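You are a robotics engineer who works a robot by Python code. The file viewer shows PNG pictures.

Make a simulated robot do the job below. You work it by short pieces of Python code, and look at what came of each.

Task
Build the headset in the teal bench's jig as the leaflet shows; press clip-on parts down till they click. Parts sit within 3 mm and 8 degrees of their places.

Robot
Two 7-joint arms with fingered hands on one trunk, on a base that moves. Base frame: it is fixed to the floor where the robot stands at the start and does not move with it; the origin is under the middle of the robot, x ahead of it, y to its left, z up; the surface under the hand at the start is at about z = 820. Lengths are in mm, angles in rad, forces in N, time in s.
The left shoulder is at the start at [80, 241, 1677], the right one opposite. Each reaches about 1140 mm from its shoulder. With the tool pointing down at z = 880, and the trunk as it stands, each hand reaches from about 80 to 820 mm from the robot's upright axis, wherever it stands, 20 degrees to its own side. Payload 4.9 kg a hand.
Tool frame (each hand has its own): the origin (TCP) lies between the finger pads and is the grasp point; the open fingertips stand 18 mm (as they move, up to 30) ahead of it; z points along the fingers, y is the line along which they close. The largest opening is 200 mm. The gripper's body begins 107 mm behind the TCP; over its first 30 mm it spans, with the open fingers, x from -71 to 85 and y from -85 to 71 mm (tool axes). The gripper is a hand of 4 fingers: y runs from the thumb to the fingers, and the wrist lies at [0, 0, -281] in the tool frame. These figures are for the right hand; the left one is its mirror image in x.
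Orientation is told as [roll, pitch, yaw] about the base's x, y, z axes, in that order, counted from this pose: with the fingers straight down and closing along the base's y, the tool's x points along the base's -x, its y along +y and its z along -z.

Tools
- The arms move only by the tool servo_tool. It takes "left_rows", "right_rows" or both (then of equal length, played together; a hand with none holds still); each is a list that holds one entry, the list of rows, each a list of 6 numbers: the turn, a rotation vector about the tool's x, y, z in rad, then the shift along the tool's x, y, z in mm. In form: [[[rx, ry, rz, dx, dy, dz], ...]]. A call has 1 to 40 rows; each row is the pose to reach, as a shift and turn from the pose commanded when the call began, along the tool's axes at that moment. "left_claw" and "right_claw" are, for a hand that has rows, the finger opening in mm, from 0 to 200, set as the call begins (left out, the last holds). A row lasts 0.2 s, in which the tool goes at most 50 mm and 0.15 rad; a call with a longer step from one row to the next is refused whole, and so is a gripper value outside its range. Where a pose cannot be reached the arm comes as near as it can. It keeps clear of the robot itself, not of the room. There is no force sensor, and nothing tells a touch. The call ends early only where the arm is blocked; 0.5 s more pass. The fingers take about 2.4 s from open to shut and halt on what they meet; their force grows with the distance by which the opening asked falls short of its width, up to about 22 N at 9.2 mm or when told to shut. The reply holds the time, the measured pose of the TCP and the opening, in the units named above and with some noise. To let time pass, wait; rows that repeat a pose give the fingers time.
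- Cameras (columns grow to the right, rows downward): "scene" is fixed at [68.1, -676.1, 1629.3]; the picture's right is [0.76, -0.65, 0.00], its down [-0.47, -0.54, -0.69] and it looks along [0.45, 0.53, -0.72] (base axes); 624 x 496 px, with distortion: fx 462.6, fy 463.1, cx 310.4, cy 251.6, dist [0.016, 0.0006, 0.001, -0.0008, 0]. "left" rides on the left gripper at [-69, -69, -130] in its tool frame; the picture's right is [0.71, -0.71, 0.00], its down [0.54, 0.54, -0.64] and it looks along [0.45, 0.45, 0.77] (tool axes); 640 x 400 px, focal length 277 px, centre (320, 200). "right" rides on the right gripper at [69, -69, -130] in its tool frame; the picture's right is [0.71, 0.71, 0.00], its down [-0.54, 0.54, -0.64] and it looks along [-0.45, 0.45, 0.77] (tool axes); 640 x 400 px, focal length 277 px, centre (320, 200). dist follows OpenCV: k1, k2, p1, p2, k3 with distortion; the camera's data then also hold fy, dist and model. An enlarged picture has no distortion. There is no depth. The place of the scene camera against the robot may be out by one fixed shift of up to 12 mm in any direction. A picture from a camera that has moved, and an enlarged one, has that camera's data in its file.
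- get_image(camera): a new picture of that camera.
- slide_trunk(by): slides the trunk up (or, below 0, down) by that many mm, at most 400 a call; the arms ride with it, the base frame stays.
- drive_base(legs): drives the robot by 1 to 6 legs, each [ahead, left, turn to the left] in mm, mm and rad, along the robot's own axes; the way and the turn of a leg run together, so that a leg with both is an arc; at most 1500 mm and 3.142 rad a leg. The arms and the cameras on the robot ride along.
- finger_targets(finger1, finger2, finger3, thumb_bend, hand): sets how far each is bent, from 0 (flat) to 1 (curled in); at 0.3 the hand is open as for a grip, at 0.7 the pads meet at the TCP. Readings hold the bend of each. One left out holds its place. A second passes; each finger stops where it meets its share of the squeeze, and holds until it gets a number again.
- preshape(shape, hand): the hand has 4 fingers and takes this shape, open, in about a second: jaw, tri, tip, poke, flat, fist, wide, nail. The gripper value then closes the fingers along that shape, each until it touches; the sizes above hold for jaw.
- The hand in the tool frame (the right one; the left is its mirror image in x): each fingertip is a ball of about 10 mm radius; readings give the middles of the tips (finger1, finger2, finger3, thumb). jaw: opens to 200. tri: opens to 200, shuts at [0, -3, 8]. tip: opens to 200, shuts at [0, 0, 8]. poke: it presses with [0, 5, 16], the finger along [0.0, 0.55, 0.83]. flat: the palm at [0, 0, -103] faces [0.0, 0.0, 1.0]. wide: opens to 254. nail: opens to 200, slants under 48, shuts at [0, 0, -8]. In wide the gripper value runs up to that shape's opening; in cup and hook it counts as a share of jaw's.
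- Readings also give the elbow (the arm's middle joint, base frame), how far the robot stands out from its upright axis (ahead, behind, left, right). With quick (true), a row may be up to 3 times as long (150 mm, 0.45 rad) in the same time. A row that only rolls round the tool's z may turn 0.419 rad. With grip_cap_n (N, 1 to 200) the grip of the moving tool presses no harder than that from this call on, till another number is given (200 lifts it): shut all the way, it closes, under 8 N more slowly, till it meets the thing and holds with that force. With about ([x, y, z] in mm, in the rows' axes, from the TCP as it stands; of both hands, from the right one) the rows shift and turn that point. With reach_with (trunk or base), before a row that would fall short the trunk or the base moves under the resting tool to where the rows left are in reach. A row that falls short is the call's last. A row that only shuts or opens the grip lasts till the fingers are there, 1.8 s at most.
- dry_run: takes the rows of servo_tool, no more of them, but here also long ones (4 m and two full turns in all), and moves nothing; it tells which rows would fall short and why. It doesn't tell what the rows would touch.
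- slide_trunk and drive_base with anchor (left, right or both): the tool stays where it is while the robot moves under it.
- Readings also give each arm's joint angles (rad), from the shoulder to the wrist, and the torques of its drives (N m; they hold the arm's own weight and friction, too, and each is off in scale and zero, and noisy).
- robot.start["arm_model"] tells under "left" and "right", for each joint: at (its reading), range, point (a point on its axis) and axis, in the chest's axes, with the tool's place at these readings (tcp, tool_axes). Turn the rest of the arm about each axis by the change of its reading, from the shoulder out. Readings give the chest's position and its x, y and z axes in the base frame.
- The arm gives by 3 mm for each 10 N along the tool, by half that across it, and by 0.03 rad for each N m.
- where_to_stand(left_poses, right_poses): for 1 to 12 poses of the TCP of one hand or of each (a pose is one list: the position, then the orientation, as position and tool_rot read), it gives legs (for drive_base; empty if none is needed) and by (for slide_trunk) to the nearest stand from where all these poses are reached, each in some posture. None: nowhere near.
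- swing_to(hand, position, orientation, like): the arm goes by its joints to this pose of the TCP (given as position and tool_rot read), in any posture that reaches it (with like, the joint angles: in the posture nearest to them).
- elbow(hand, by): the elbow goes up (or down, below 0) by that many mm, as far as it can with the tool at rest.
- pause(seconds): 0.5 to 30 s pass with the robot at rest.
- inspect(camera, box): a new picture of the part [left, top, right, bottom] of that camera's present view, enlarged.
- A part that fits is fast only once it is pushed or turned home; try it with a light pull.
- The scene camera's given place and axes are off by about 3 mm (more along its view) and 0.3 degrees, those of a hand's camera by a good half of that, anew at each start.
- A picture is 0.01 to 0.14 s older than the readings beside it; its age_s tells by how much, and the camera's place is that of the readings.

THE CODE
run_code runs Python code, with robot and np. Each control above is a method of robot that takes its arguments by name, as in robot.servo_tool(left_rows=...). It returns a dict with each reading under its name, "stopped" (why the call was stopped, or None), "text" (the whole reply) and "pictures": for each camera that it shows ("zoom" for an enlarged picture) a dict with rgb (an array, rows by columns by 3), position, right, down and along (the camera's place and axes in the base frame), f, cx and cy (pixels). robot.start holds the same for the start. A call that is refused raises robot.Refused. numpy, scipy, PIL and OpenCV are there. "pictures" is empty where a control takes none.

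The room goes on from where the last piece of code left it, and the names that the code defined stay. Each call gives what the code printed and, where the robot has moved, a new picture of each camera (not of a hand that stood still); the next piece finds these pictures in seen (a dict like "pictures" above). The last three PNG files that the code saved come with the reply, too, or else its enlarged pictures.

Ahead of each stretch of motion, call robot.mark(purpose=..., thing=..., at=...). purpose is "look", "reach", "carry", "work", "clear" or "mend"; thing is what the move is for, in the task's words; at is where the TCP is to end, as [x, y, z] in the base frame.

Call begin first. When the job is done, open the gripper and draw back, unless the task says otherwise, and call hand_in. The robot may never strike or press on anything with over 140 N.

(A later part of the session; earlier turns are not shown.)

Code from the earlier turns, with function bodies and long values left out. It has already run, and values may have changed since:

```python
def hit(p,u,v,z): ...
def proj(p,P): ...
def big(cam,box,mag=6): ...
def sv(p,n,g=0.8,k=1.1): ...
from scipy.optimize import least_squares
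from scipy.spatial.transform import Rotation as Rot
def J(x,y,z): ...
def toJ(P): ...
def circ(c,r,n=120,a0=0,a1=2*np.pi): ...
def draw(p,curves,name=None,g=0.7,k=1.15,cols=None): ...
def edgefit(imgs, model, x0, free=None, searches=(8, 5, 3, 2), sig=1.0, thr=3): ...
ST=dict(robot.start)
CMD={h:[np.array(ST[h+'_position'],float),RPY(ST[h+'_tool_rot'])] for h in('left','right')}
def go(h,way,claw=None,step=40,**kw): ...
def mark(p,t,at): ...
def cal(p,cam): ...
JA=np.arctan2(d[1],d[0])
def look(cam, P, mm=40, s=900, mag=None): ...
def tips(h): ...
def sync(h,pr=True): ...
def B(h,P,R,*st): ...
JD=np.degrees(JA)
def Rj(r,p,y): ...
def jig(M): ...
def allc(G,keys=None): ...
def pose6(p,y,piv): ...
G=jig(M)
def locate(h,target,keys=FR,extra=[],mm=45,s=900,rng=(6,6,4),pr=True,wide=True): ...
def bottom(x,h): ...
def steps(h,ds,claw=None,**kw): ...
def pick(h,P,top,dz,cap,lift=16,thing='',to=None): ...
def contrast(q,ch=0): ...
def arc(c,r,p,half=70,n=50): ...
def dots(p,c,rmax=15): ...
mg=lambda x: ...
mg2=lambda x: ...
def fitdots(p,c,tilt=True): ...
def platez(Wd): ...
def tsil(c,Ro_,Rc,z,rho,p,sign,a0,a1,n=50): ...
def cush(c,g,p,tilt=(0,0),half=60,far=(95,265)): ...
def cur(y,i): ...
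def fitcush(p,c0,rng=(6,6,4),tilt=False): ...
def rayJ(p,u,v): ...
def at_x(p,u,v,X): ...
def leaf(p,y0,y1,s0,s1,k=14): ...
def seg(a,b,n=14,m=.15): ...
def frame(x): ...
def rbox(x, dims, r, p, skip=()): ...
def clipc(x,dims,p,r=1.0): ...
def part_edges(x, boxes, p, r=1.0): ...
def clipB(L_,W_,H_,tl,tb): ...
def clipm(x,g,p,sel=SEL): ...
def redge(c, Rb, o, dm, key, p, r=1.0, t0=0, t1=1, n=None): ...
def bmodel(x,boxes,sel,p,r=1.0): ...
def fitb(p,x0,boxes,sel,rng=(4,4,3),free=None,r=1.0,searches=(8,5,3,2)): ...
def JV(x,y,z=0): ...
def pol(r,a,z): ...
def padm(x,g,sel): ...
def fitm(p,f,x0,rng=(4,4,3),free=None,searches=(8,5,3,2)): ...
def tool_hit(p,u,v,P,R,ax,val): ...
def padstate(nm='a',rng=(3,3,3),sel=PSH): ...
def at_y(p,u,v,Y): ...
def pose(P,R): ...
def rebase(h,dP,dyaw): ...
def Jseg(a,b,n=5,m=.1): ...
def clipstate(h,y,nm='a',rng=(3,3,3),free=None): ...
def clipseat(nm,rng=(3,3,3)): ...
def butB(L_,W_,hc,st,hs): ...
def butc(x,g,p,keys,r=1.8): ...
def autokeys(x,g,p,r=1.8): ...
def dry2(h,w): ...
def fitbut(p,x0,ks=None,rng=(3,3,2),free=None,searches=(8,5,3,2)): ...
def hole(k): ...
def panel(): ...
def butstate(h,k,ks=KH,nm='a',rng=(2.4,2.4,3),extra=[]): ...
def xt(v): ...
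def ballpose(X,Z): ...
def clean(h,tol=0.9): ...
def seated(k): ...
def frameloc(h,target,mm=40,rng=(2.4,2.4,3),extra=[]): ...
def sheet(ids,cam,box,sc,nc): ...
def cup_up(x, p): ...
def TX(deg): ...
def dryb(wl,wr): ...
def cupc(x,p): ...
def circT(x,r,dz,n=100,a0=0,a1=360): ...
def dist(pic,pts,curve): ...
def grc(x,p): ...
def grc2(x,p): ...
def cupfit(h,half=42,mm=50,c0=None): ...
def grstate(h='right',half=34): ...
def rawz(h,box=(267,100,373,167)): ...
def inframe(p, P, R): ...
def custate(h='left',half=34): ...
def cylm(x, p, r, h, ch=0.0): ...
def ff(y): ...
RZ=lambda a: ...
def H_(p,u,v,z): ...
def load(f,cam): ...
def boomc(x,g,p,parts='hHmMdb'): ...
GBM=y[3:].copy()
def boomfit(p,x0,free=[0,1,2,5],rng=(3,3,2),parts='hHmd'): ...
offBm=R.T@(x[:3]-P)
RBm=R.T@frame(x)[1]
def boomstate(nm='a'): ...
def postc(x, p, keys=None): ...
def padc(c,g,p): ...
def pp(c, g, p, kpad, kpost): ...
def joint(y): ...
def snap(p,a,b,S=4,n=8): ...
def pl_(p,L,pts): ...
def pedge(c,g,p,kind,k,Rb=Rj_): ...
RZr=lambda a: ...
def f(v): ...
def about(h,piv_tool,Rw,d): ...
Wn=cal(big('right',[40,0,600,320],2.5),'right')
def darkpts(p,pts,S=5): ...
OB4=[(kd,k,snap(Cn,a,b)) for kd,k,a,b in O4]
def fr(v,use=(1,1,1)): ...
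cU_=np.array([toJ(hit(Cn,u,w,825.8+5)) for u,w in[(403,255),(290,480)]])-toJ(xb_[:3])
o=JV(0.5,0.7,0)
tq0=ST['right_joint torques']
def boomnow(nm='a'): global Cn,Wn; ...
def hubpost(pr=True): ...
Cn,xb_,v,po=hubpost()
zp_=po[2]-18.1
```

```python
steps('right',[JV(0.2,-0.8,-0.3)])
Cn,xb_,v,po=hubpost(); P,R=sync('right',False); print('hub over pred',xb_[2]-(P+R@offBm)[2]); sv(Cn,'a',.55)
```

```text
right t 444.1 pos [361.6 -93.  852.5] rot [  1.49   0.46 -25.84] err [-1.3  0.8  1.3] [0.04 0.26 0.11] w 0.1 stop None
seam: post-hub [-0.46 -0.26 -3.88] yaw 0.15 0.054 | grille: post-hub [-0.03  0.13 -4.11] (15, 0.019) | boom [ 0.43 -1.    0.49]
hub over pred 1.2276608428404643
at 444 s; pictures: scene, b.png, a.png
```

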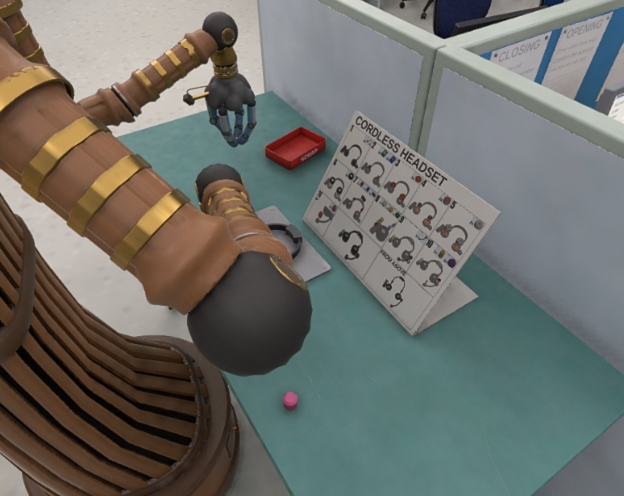

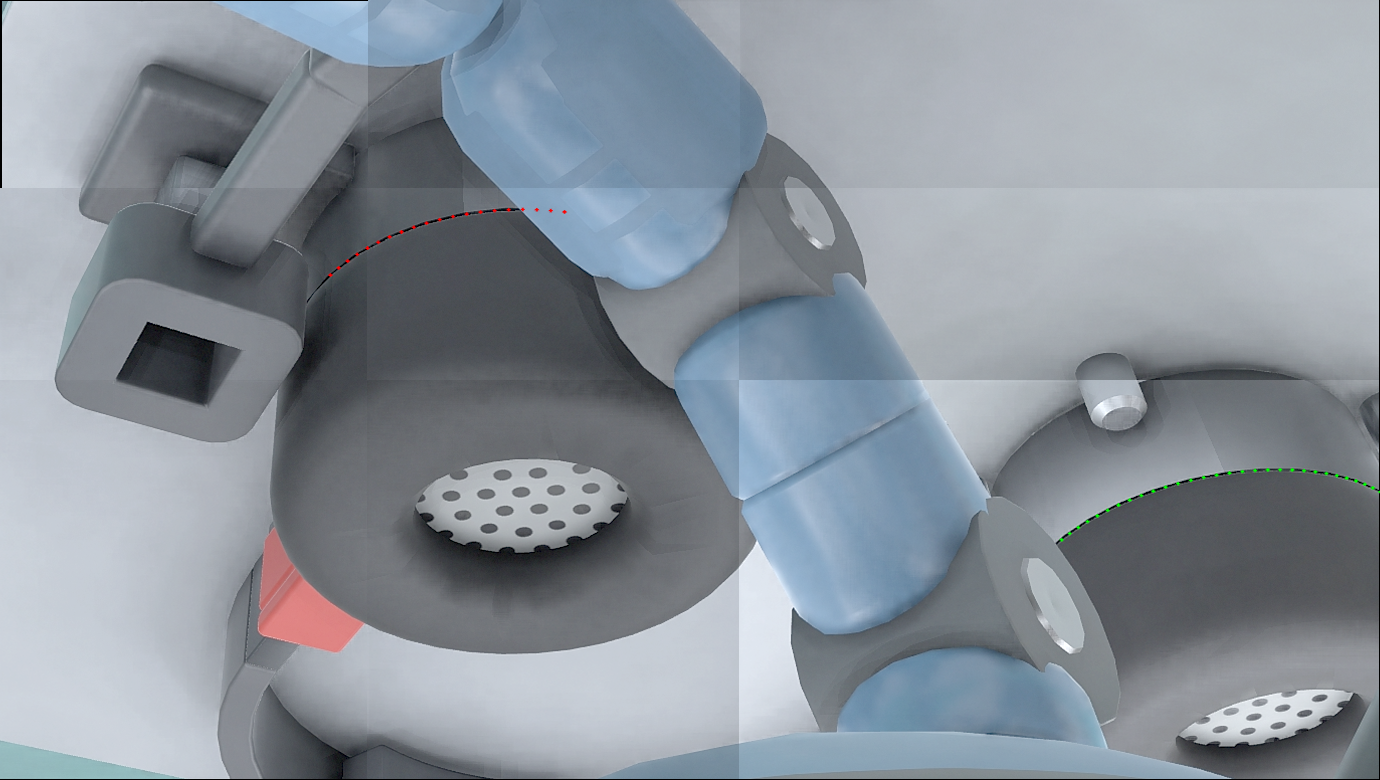

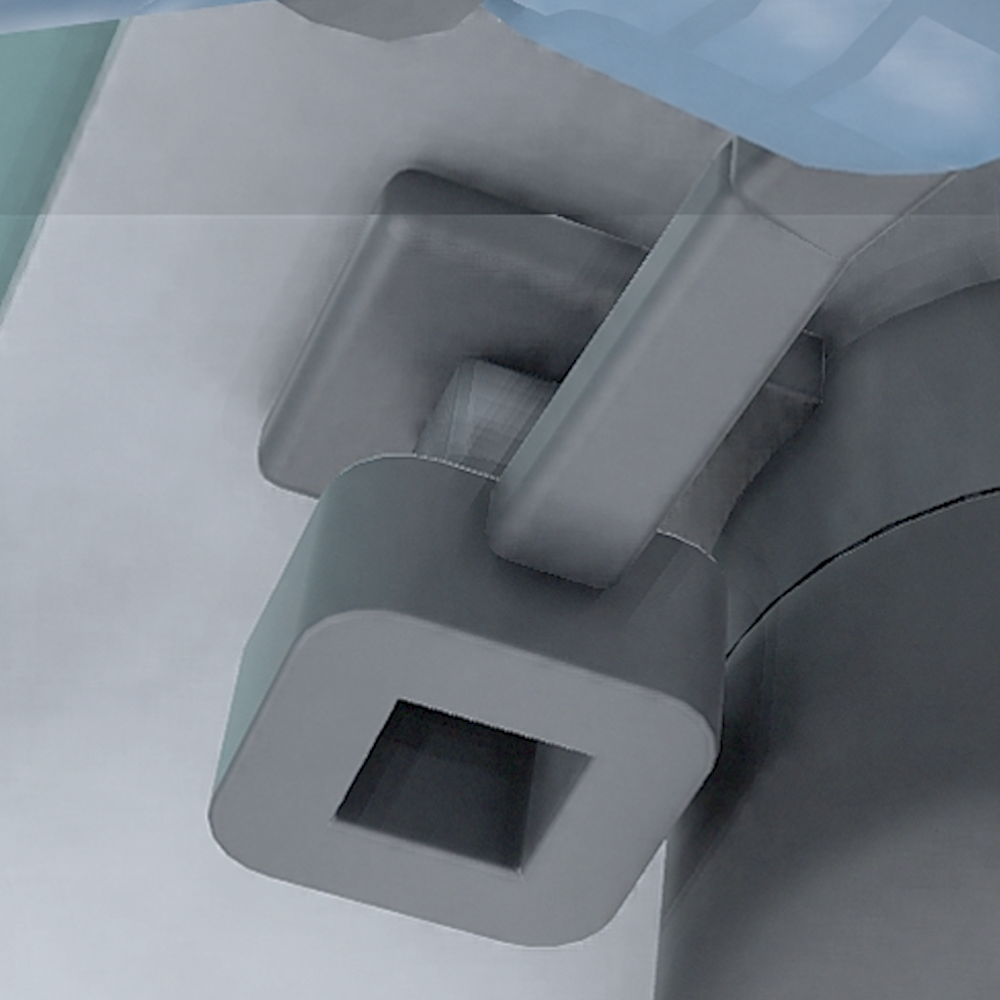

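```python
P,R=sync('right',False); offBm=R.T@(xb_[:3]-P); RBm=R.T@frame(xb_)[1]
steps('right',[JV(-0.1,0,-2),JV(-0.2,-0.1,-4)])
Cn,xb_,v,po=hubpost(); P,R=sync('right',False); print('hub over pred',xb_[2]-(P+R@offBm)[2]); sv(Cn,'a',.55)
```

```text
right t 444.8 pos [363.5 -94.6 848.2] rot [  1.49   0.46 -25.84] err [ 0.8 -0.7  1. ] [0.04 0.26 0.11] w 0.1 stop None
seam: post-hub [-0.63 -0.1   0.86] yaw 0.07 0.044 | grille: post-hub [-0.12  0.27  0.64] (14, 0.024) | boom [ 0.15 -0.3   0.36]
hub over pred -0.5997991360479773
at 445 s; pictures: scene, right, b.png, a.png
```

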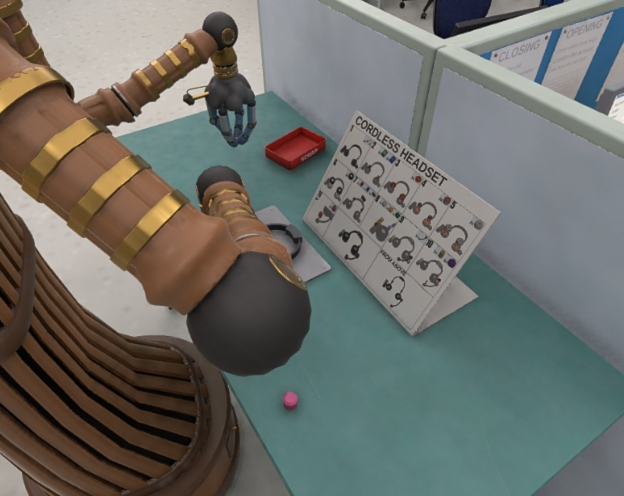

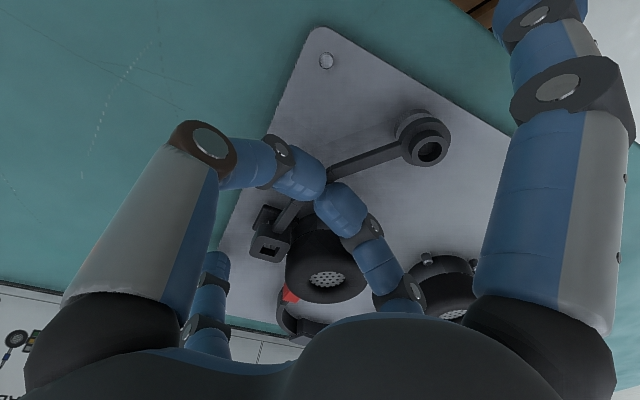

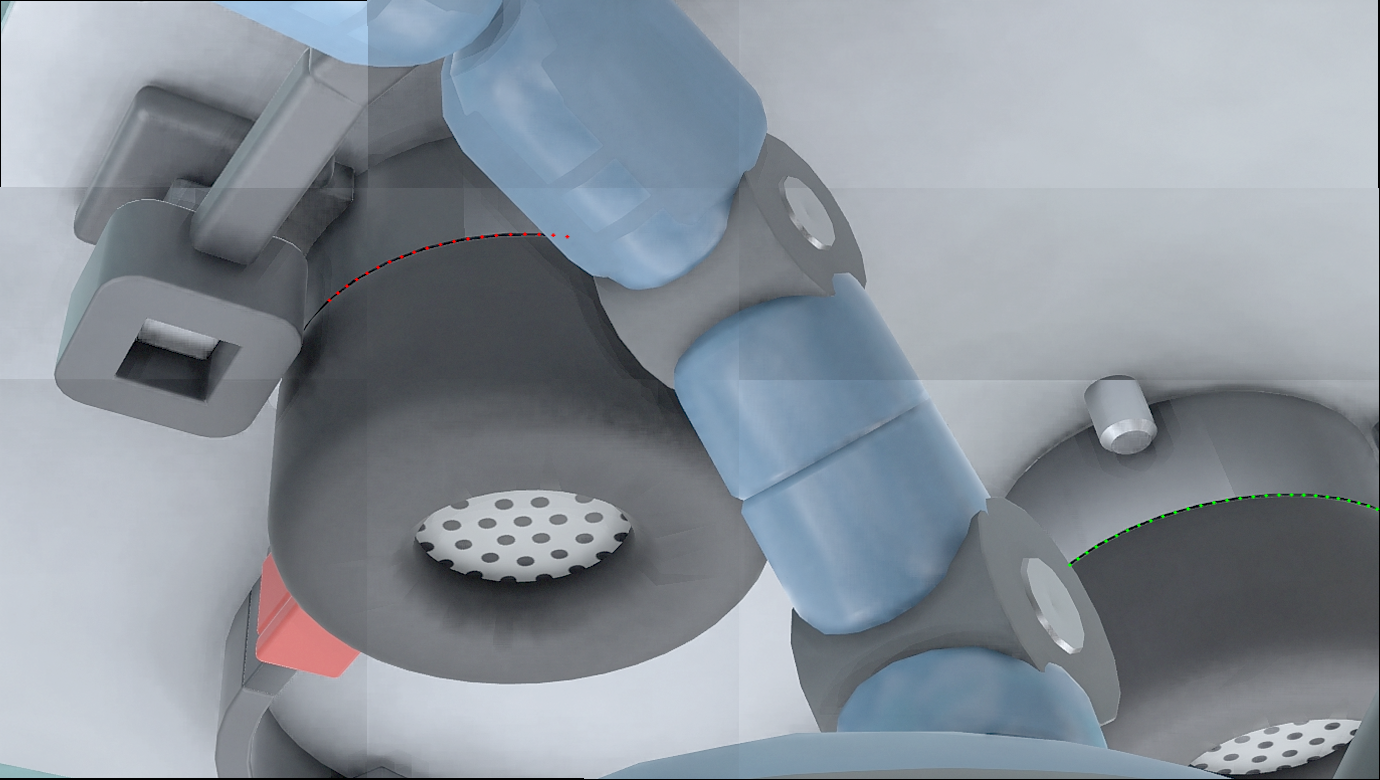

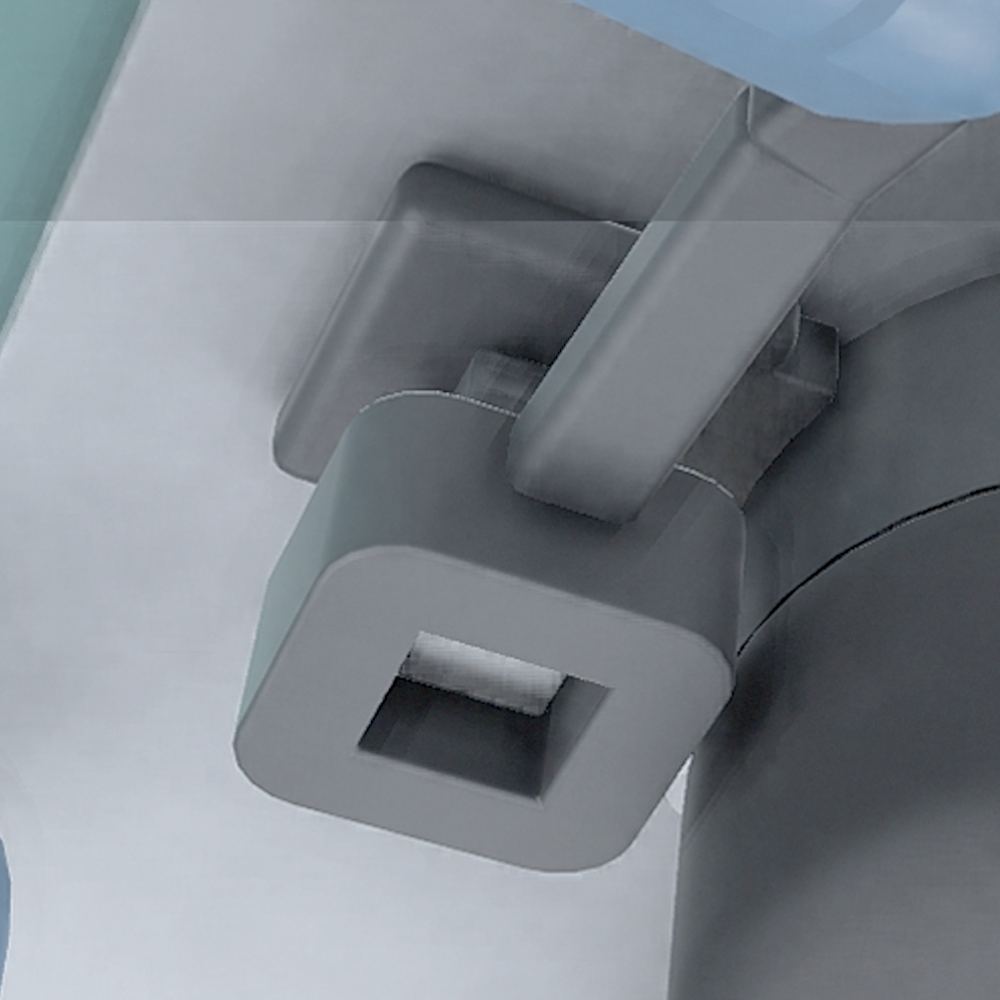

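```python
Pt_=CMD['right'][0]+[-1.0,-1.2,-0.1]
for t_ in ST['right_fingertips']: print(toJ(Pt_+CMD['right'][1]@np.array(t_)).round(1))
lowz=(Pt_+CMD['right'][1]@np.array(ST['right_fingertips'][2]))[2]-9.5
dz=min(lowz-824.3-0.3,8); print(dz)
steps('right',[JV(-0.1,0,-dz*.55),JV(-0.2,0,-dz)]); clean('right'); tips('right')
x=boomnow()
```

```text
[-186.   -61.1  840.7]
[-73.  -88.3 854.2]
[  34.1 -132.6  840.6]
[ -78.9 -106.9  854.1]
6.460059329903584
right t 445.5 pos [362.7 -93.9 841.9] rot [  1.49   0.46 -25.84] err [ 0.2 -0.1  1.2] [0.04 0.26 0.11] w 0.1 stop None
turn err 0.29 dz 1.2
right w 0.1 [[115.9, 0.8, 6.8], [0.1, 10.0, -6.9], [-115.5, 0.4, 6.1], [-0.1, -9.5, -7.3]] [0.26, 0.74, 0.26, 0.65]
locate [ -0.52  -1.13 -10.52] [4.29 3.59 0.29] close 4/4 wide 62/80 true-cmd [ 0.32 -2.4  -4.07]
boom [ -14.42 -104.98  827.2 ] [3.65 3.47 0.96] (0.24, 245, 268) pred [ -14.35 -105.06  827.47]
mic [-124.13  -61.26  836.72]
at 446 s; pictures: scene, right, a.png
```

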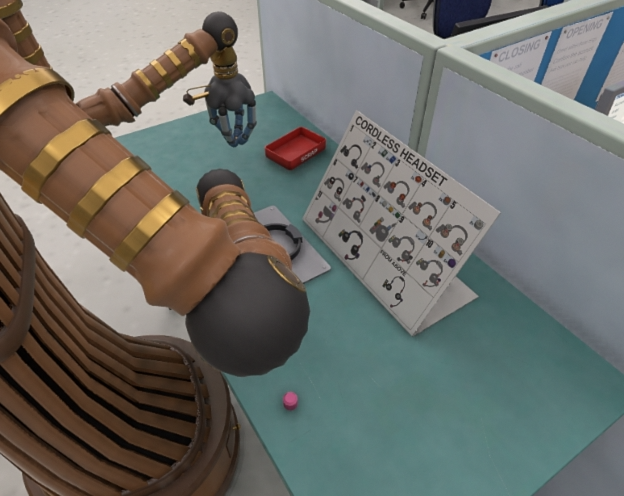

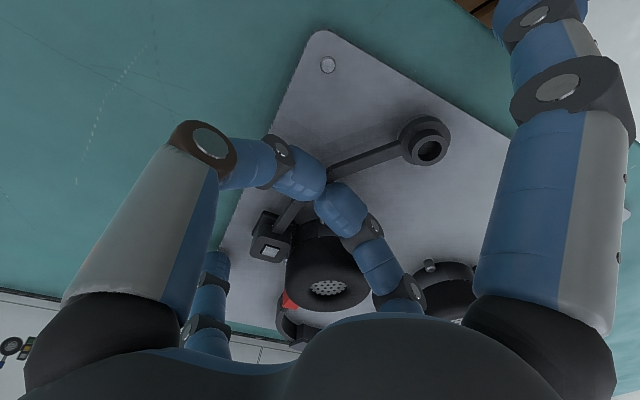

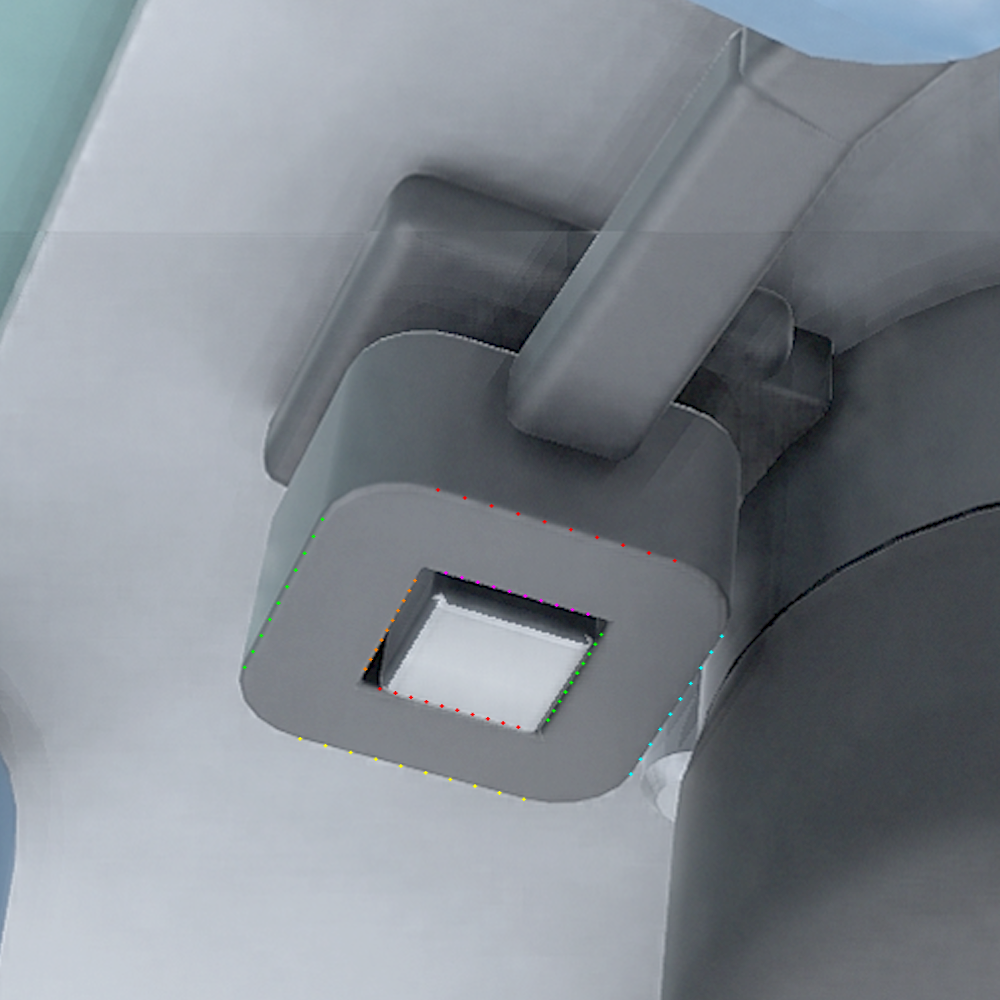

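```python
p0,R0_=CMD['right']
mark('clear','boom',p0+[0,0,40])
steps('right',[[0,0,0]],claw=13); tips('right')
Cd=look('right',J(-15,-104.3,838),30,1000); sv(Cd,'b',.55)
Rpr=Rj(0,0,-75); tP=J(-15.3,-107.3,858)
mark('work','boom',tP)
go('right',[(p0+[0,0,14],R0_,7),(p0+JV(2,-6,40),RZ(-4)@R0_,14),B('right',J(-22,-112,884),Rj(0,0,-68),20),B('right',tP+[0,0,12],Rpr,14),B('right',tP,Rpr,12)]); tips('right')
def seatB(dx=0,dy=0): return np.r_[J(-15.3+dx,-104.0+dy,829.4),0,0,JA]
Wd=cal(big('right',[40,0,600,320],2.5),'right'); Cn=look('right',J(-15,-104.3,840),36,1000)
draw(Cn,boomc(seatB(),GBM,Cn,'H')+allc(G,['post']),'a',.55); draw(Wd,boomc(seatB(),GBM,Cn,'Hm')+allc(G,['plate','screw']),'c',.55)
```

```text
right t 447.0 pos [362.5 -94.  842. ] rot [  1.49   0.46 -25.84] err [ 0.  -0.2  1.3] [0.04 0.26 0.11] w 12.6 stop None
right w 12.6 [[144.6, -0.6, -11.2], [-0.2, 16.4, -6.9], [-142.2, 0.3, -8.4], [0.2, -16.5, -8.0]] [0.0, 0.73, 0.0, 0.62]
right t 450.2 pos [ 421.5 -112.9  860.3] rot [ -0.46   0.29 -83.08] err [0.6 0.6 1.8] [ 0.23  0.49 -0.02] w 12.7 stop None
right w 12.7 [[144.6, -0.6, -11.2], [-0.2, 16.4, -6.9], [-145.5, -0.6, -13.0], [0.2, -16.5, -8.0]] [0.0, 0.73, 0.0, 0.62]
at 450 s; pictures: scene, right, b.png, a.png, c.png
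```

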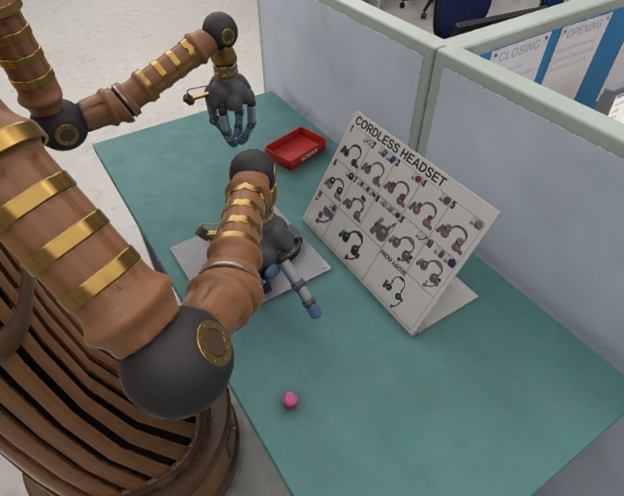

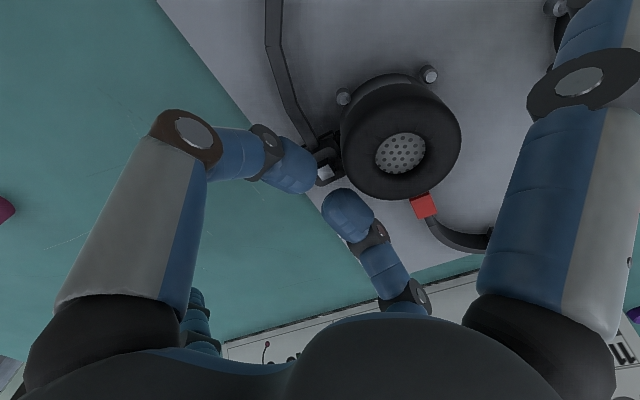

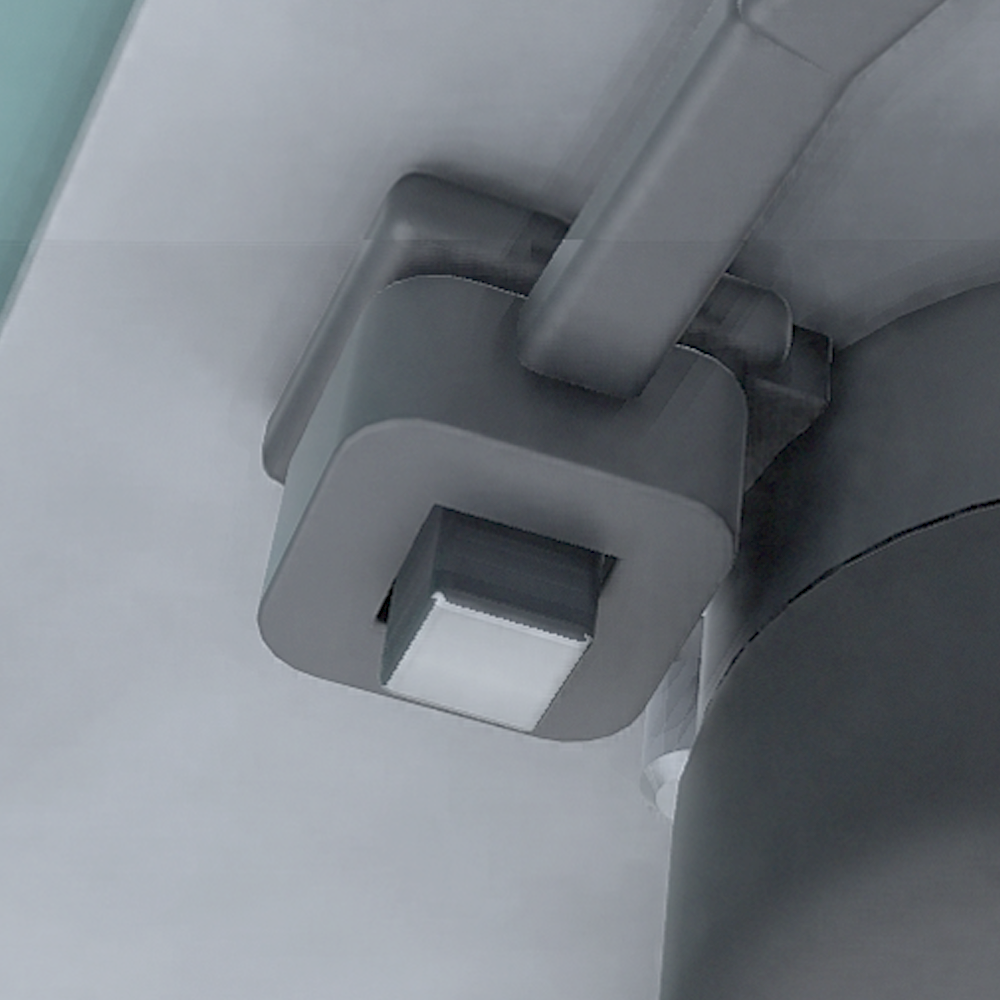

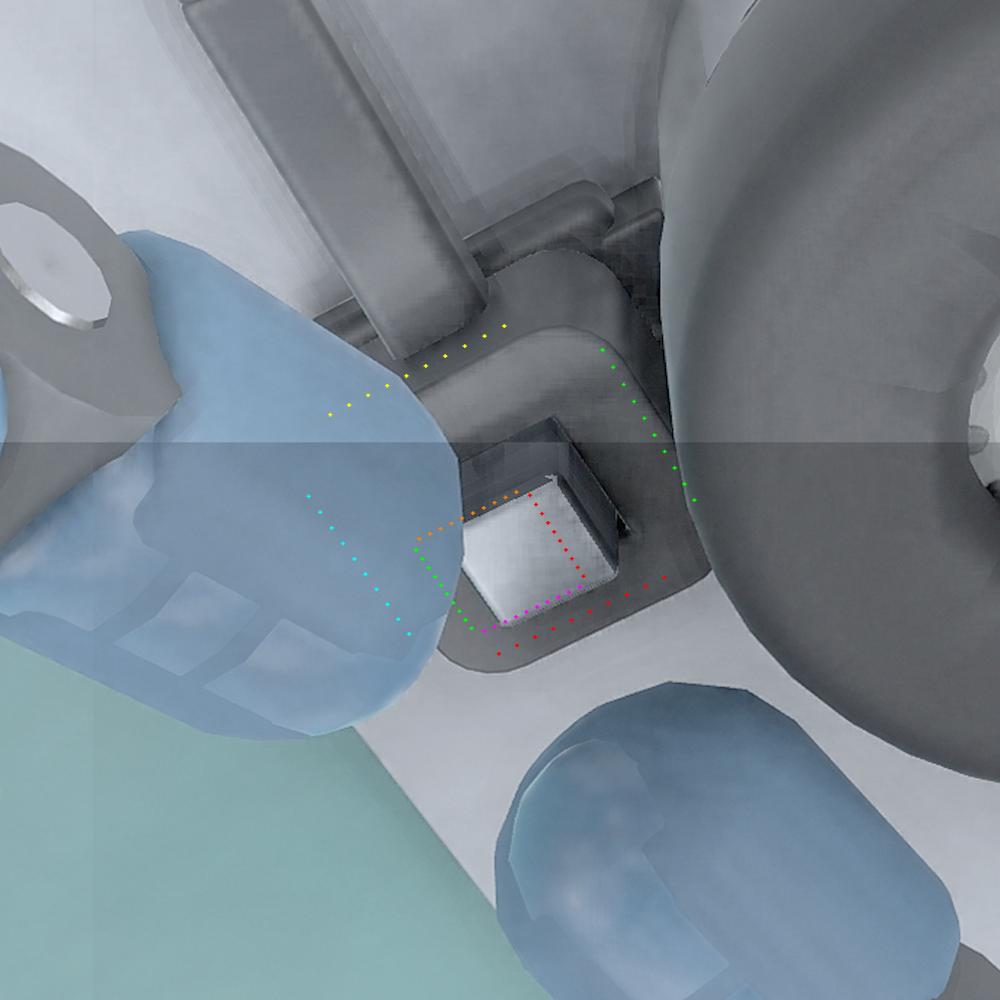

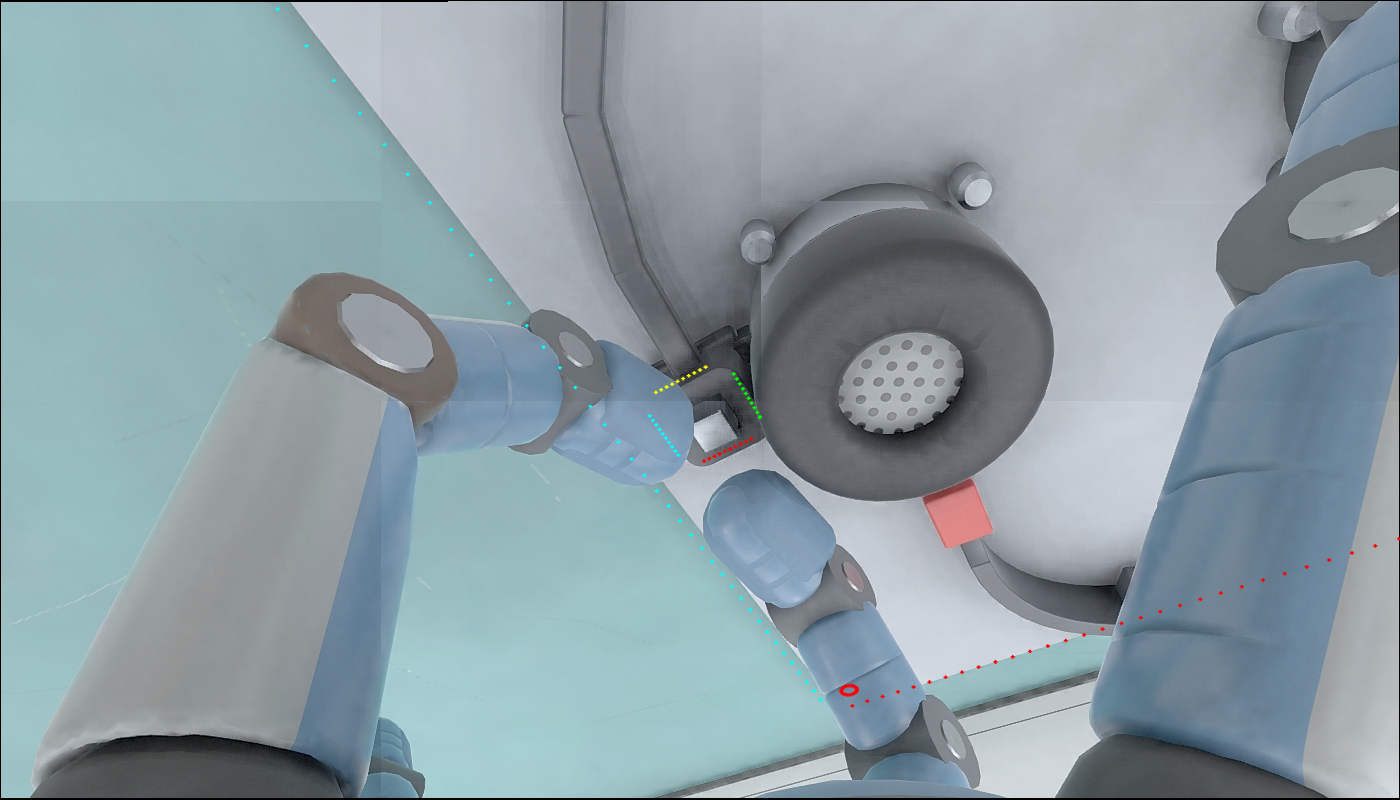

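```python
def poststate(h='right',nm='a'):
    P,R=sync(h,False)
    Cg=look(h,J(-15,-60.2,861.4),22,800); xg_,n_=fitdots(Cg,J(-15,-59,861.4),tilt=False)
    Cn=look(h,J(-15,-104.3,840),36,1000)
    po=xg_[:3]+JV(0,-44.1,848.06-861.4)
    print('TCP-post(top)',(toJ(P)-toJ(po)).round(2),n_)
    sh=po-J(-15.3,-104,848.06); xs=seatB(); xs[:3]+=sh
    draw(Cn,boomc(xs,GBM,Cn,'H')+[c+po-J(-15,-104.3,848.06) for c in allc(G,['post'])],nm,.55); return P,R,po,Cn,xs
P,R,po,Cn,xs=poststate()
for t_ in ST['right_fingertips']: print((toJ(P+R@np.array(t_))-toJ(po)+[-15,-104.3,848.06]).round(1))
```

```text
TCP-post(top) [-0.26 -4.01 10.35] (20, 0.029)
[-53.2  31.2 869.8]
[   0.7 -104.2  865.2]
[  22.  -249.   871.2]
[ -31.2 -112.4  866.5]
at 450 s; pictures: a.png
```

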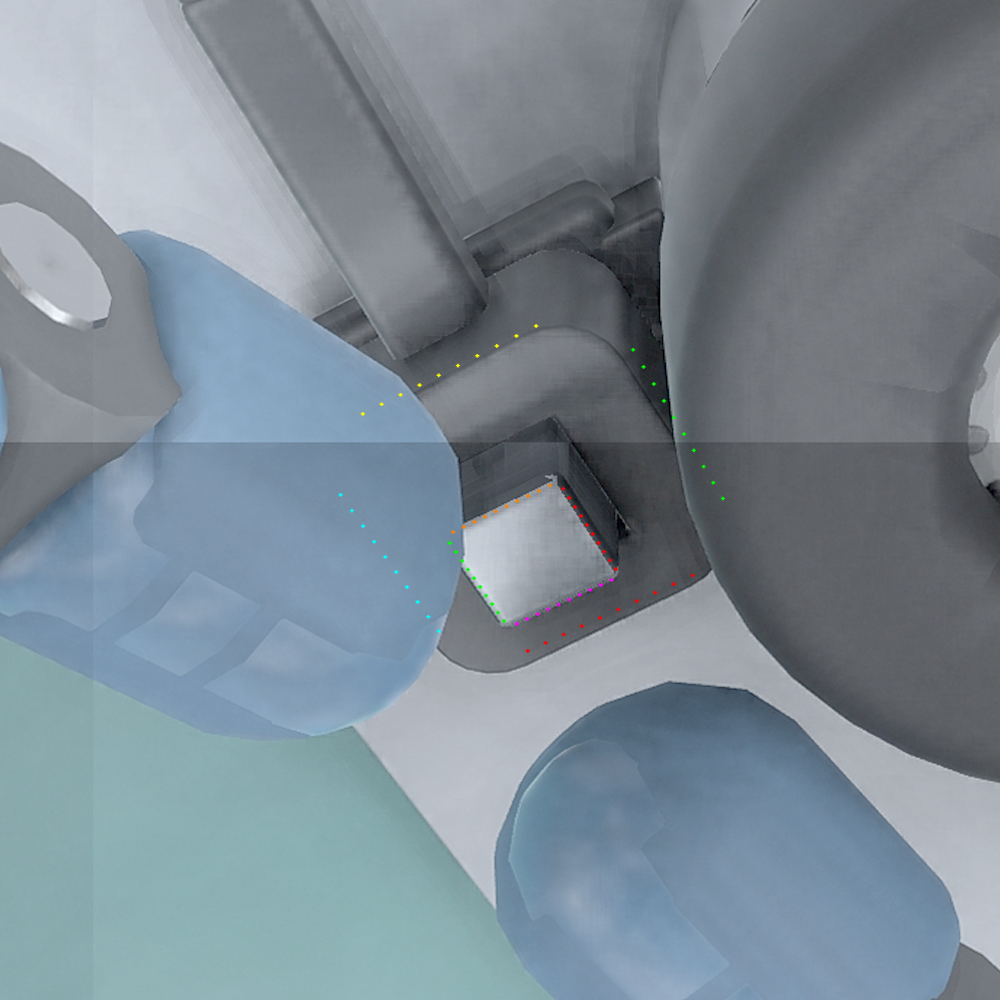

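```python
o=JV(0.3,0.9,0); tq0=ST['right_joint torques']
mark('work','boom',J(-15.3,-107,843))
steps('right',[o+[0,0,-6],o+[0,0,-11],o+[0,0,-15],o+[0,0,-19]]); tips('right'); print(tq0,ST['right_joint torques'])
P,R,po,Cn,xs=poststate()
```

```text
right t 451.3 pos [ 420.5 -112.   844.6] rot [ -0.23   0.17 -83.02] err [-0.8  0.6  5.1] [0.14 0.25 0.03] w 14.3 stop None
right w 14.3 [[144.6, -0.6, -11.2], [0.8, 15.0, -8.7], [-145.5, -0.6, -13.0], [0.1, -15.3, -9.1]] [0.0, 0.73, 0.0, 0.62]
[-2.53, 15.9, 10.43, 12.91, 0.46, 0.1, -0.46] [-2.3, 14.46, 8.04, 9.07, 0.72, 0.02, -0.53]
TCP-post(top) [-1.01 -2.69 -4.83] (18, 0.057)
at 451 s; pictures: scene, right, a.png
```

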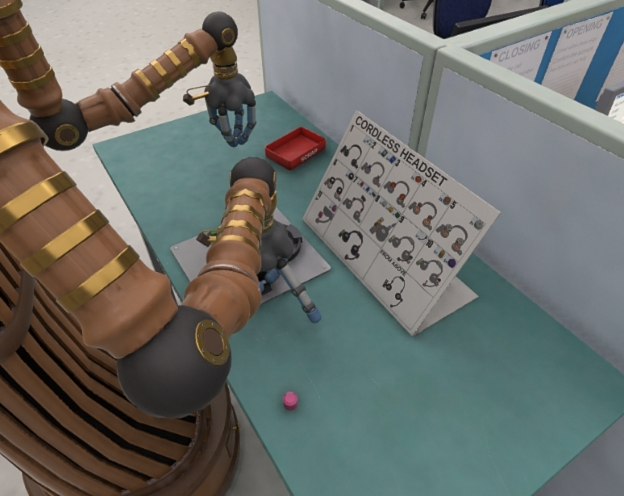

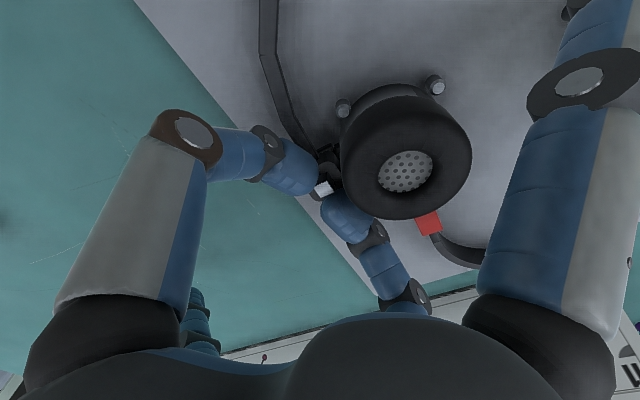

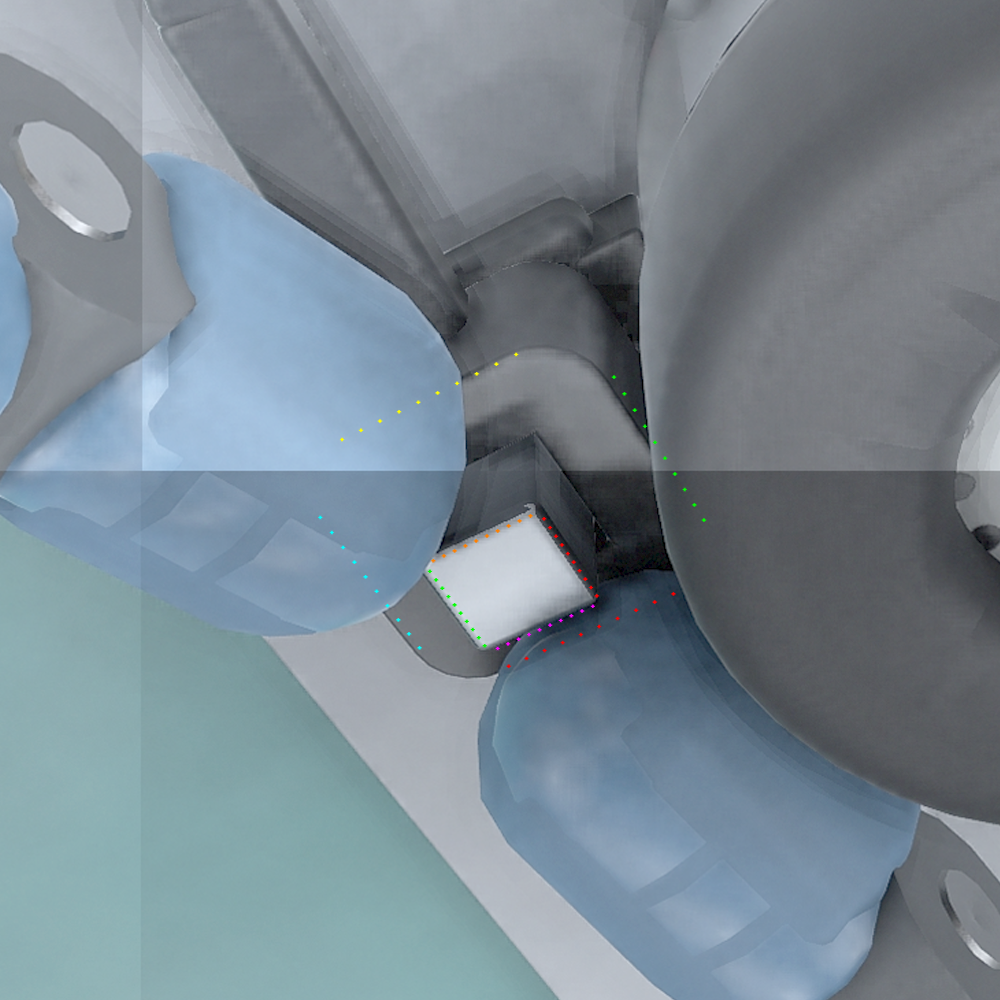

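```python
steps('right',[[0,0,-2.5],[0,0,-4.8]]); tips('right'); print(ST['right_joint torques'])
P,R,po,Cn,xs=poststate(nm='b')
mark('clear','boom',J(-18,-112,885))
steps('right',[[0,0,9],JV(0,-1,22),JV(-1,-3,38),JV(-2,-6,50)])
P,R,po,Cn,xs=poststate()
Wd=cal(big('right',[140,0,540,260],3),'right')
x,e=edgefit([Cn],lambda x:boomc(x,GBM,Cn,'H'),xs,free=[0,1,2,5],thr=1.0,searches=(10,6,4,2)); print('hub-seat',(toJ(x[:3])-toJ(xs[:3])).round(2),np.degrees(x[5])-JD,e)
draw(Wd,boomc(xs,GBM,Cn,'Hm'),'c',.55)
```

```text
right t 452.1 pos [ 420.1 -111.   843.4] rot [ -0.23   0.17 -83.08] err [-1.2  1.6  8.7] [ 0.14  0.25 -0.02] w 17.3 stop None
right w 17.3 [[143.2, 0.9, -10.1], [-0.1, 13.4, -10.5], [-144.0, 0.4, -10.9], [-0.4, -16.1, -11.2]] [0.0, 0.74, 0.0, 0.62]
[-3.58, 12.8, 7.03, 7.04, 0.35, 0.66, -0.48]
TCP-post(top) [-0.14 -2.44 -6.94] (18, 0.052)
right t 453.4 pos [ 417.8 -118.   886.9] rot [ -0.23   0.17 -83.02] err [-0.7  0.3  2.2] [0.14 0.25 0.03] w 12.7 stop None
TCP-post(top) [-1.78 -9.66 37.2 ] (21, 0.026)
hub-seat [-0.32 -0.27  0.5 ] 1.1759952609874125 (0.06, 38, 38)
at 453 s; pictures: scene, right, b.png, a.png, c.png
```

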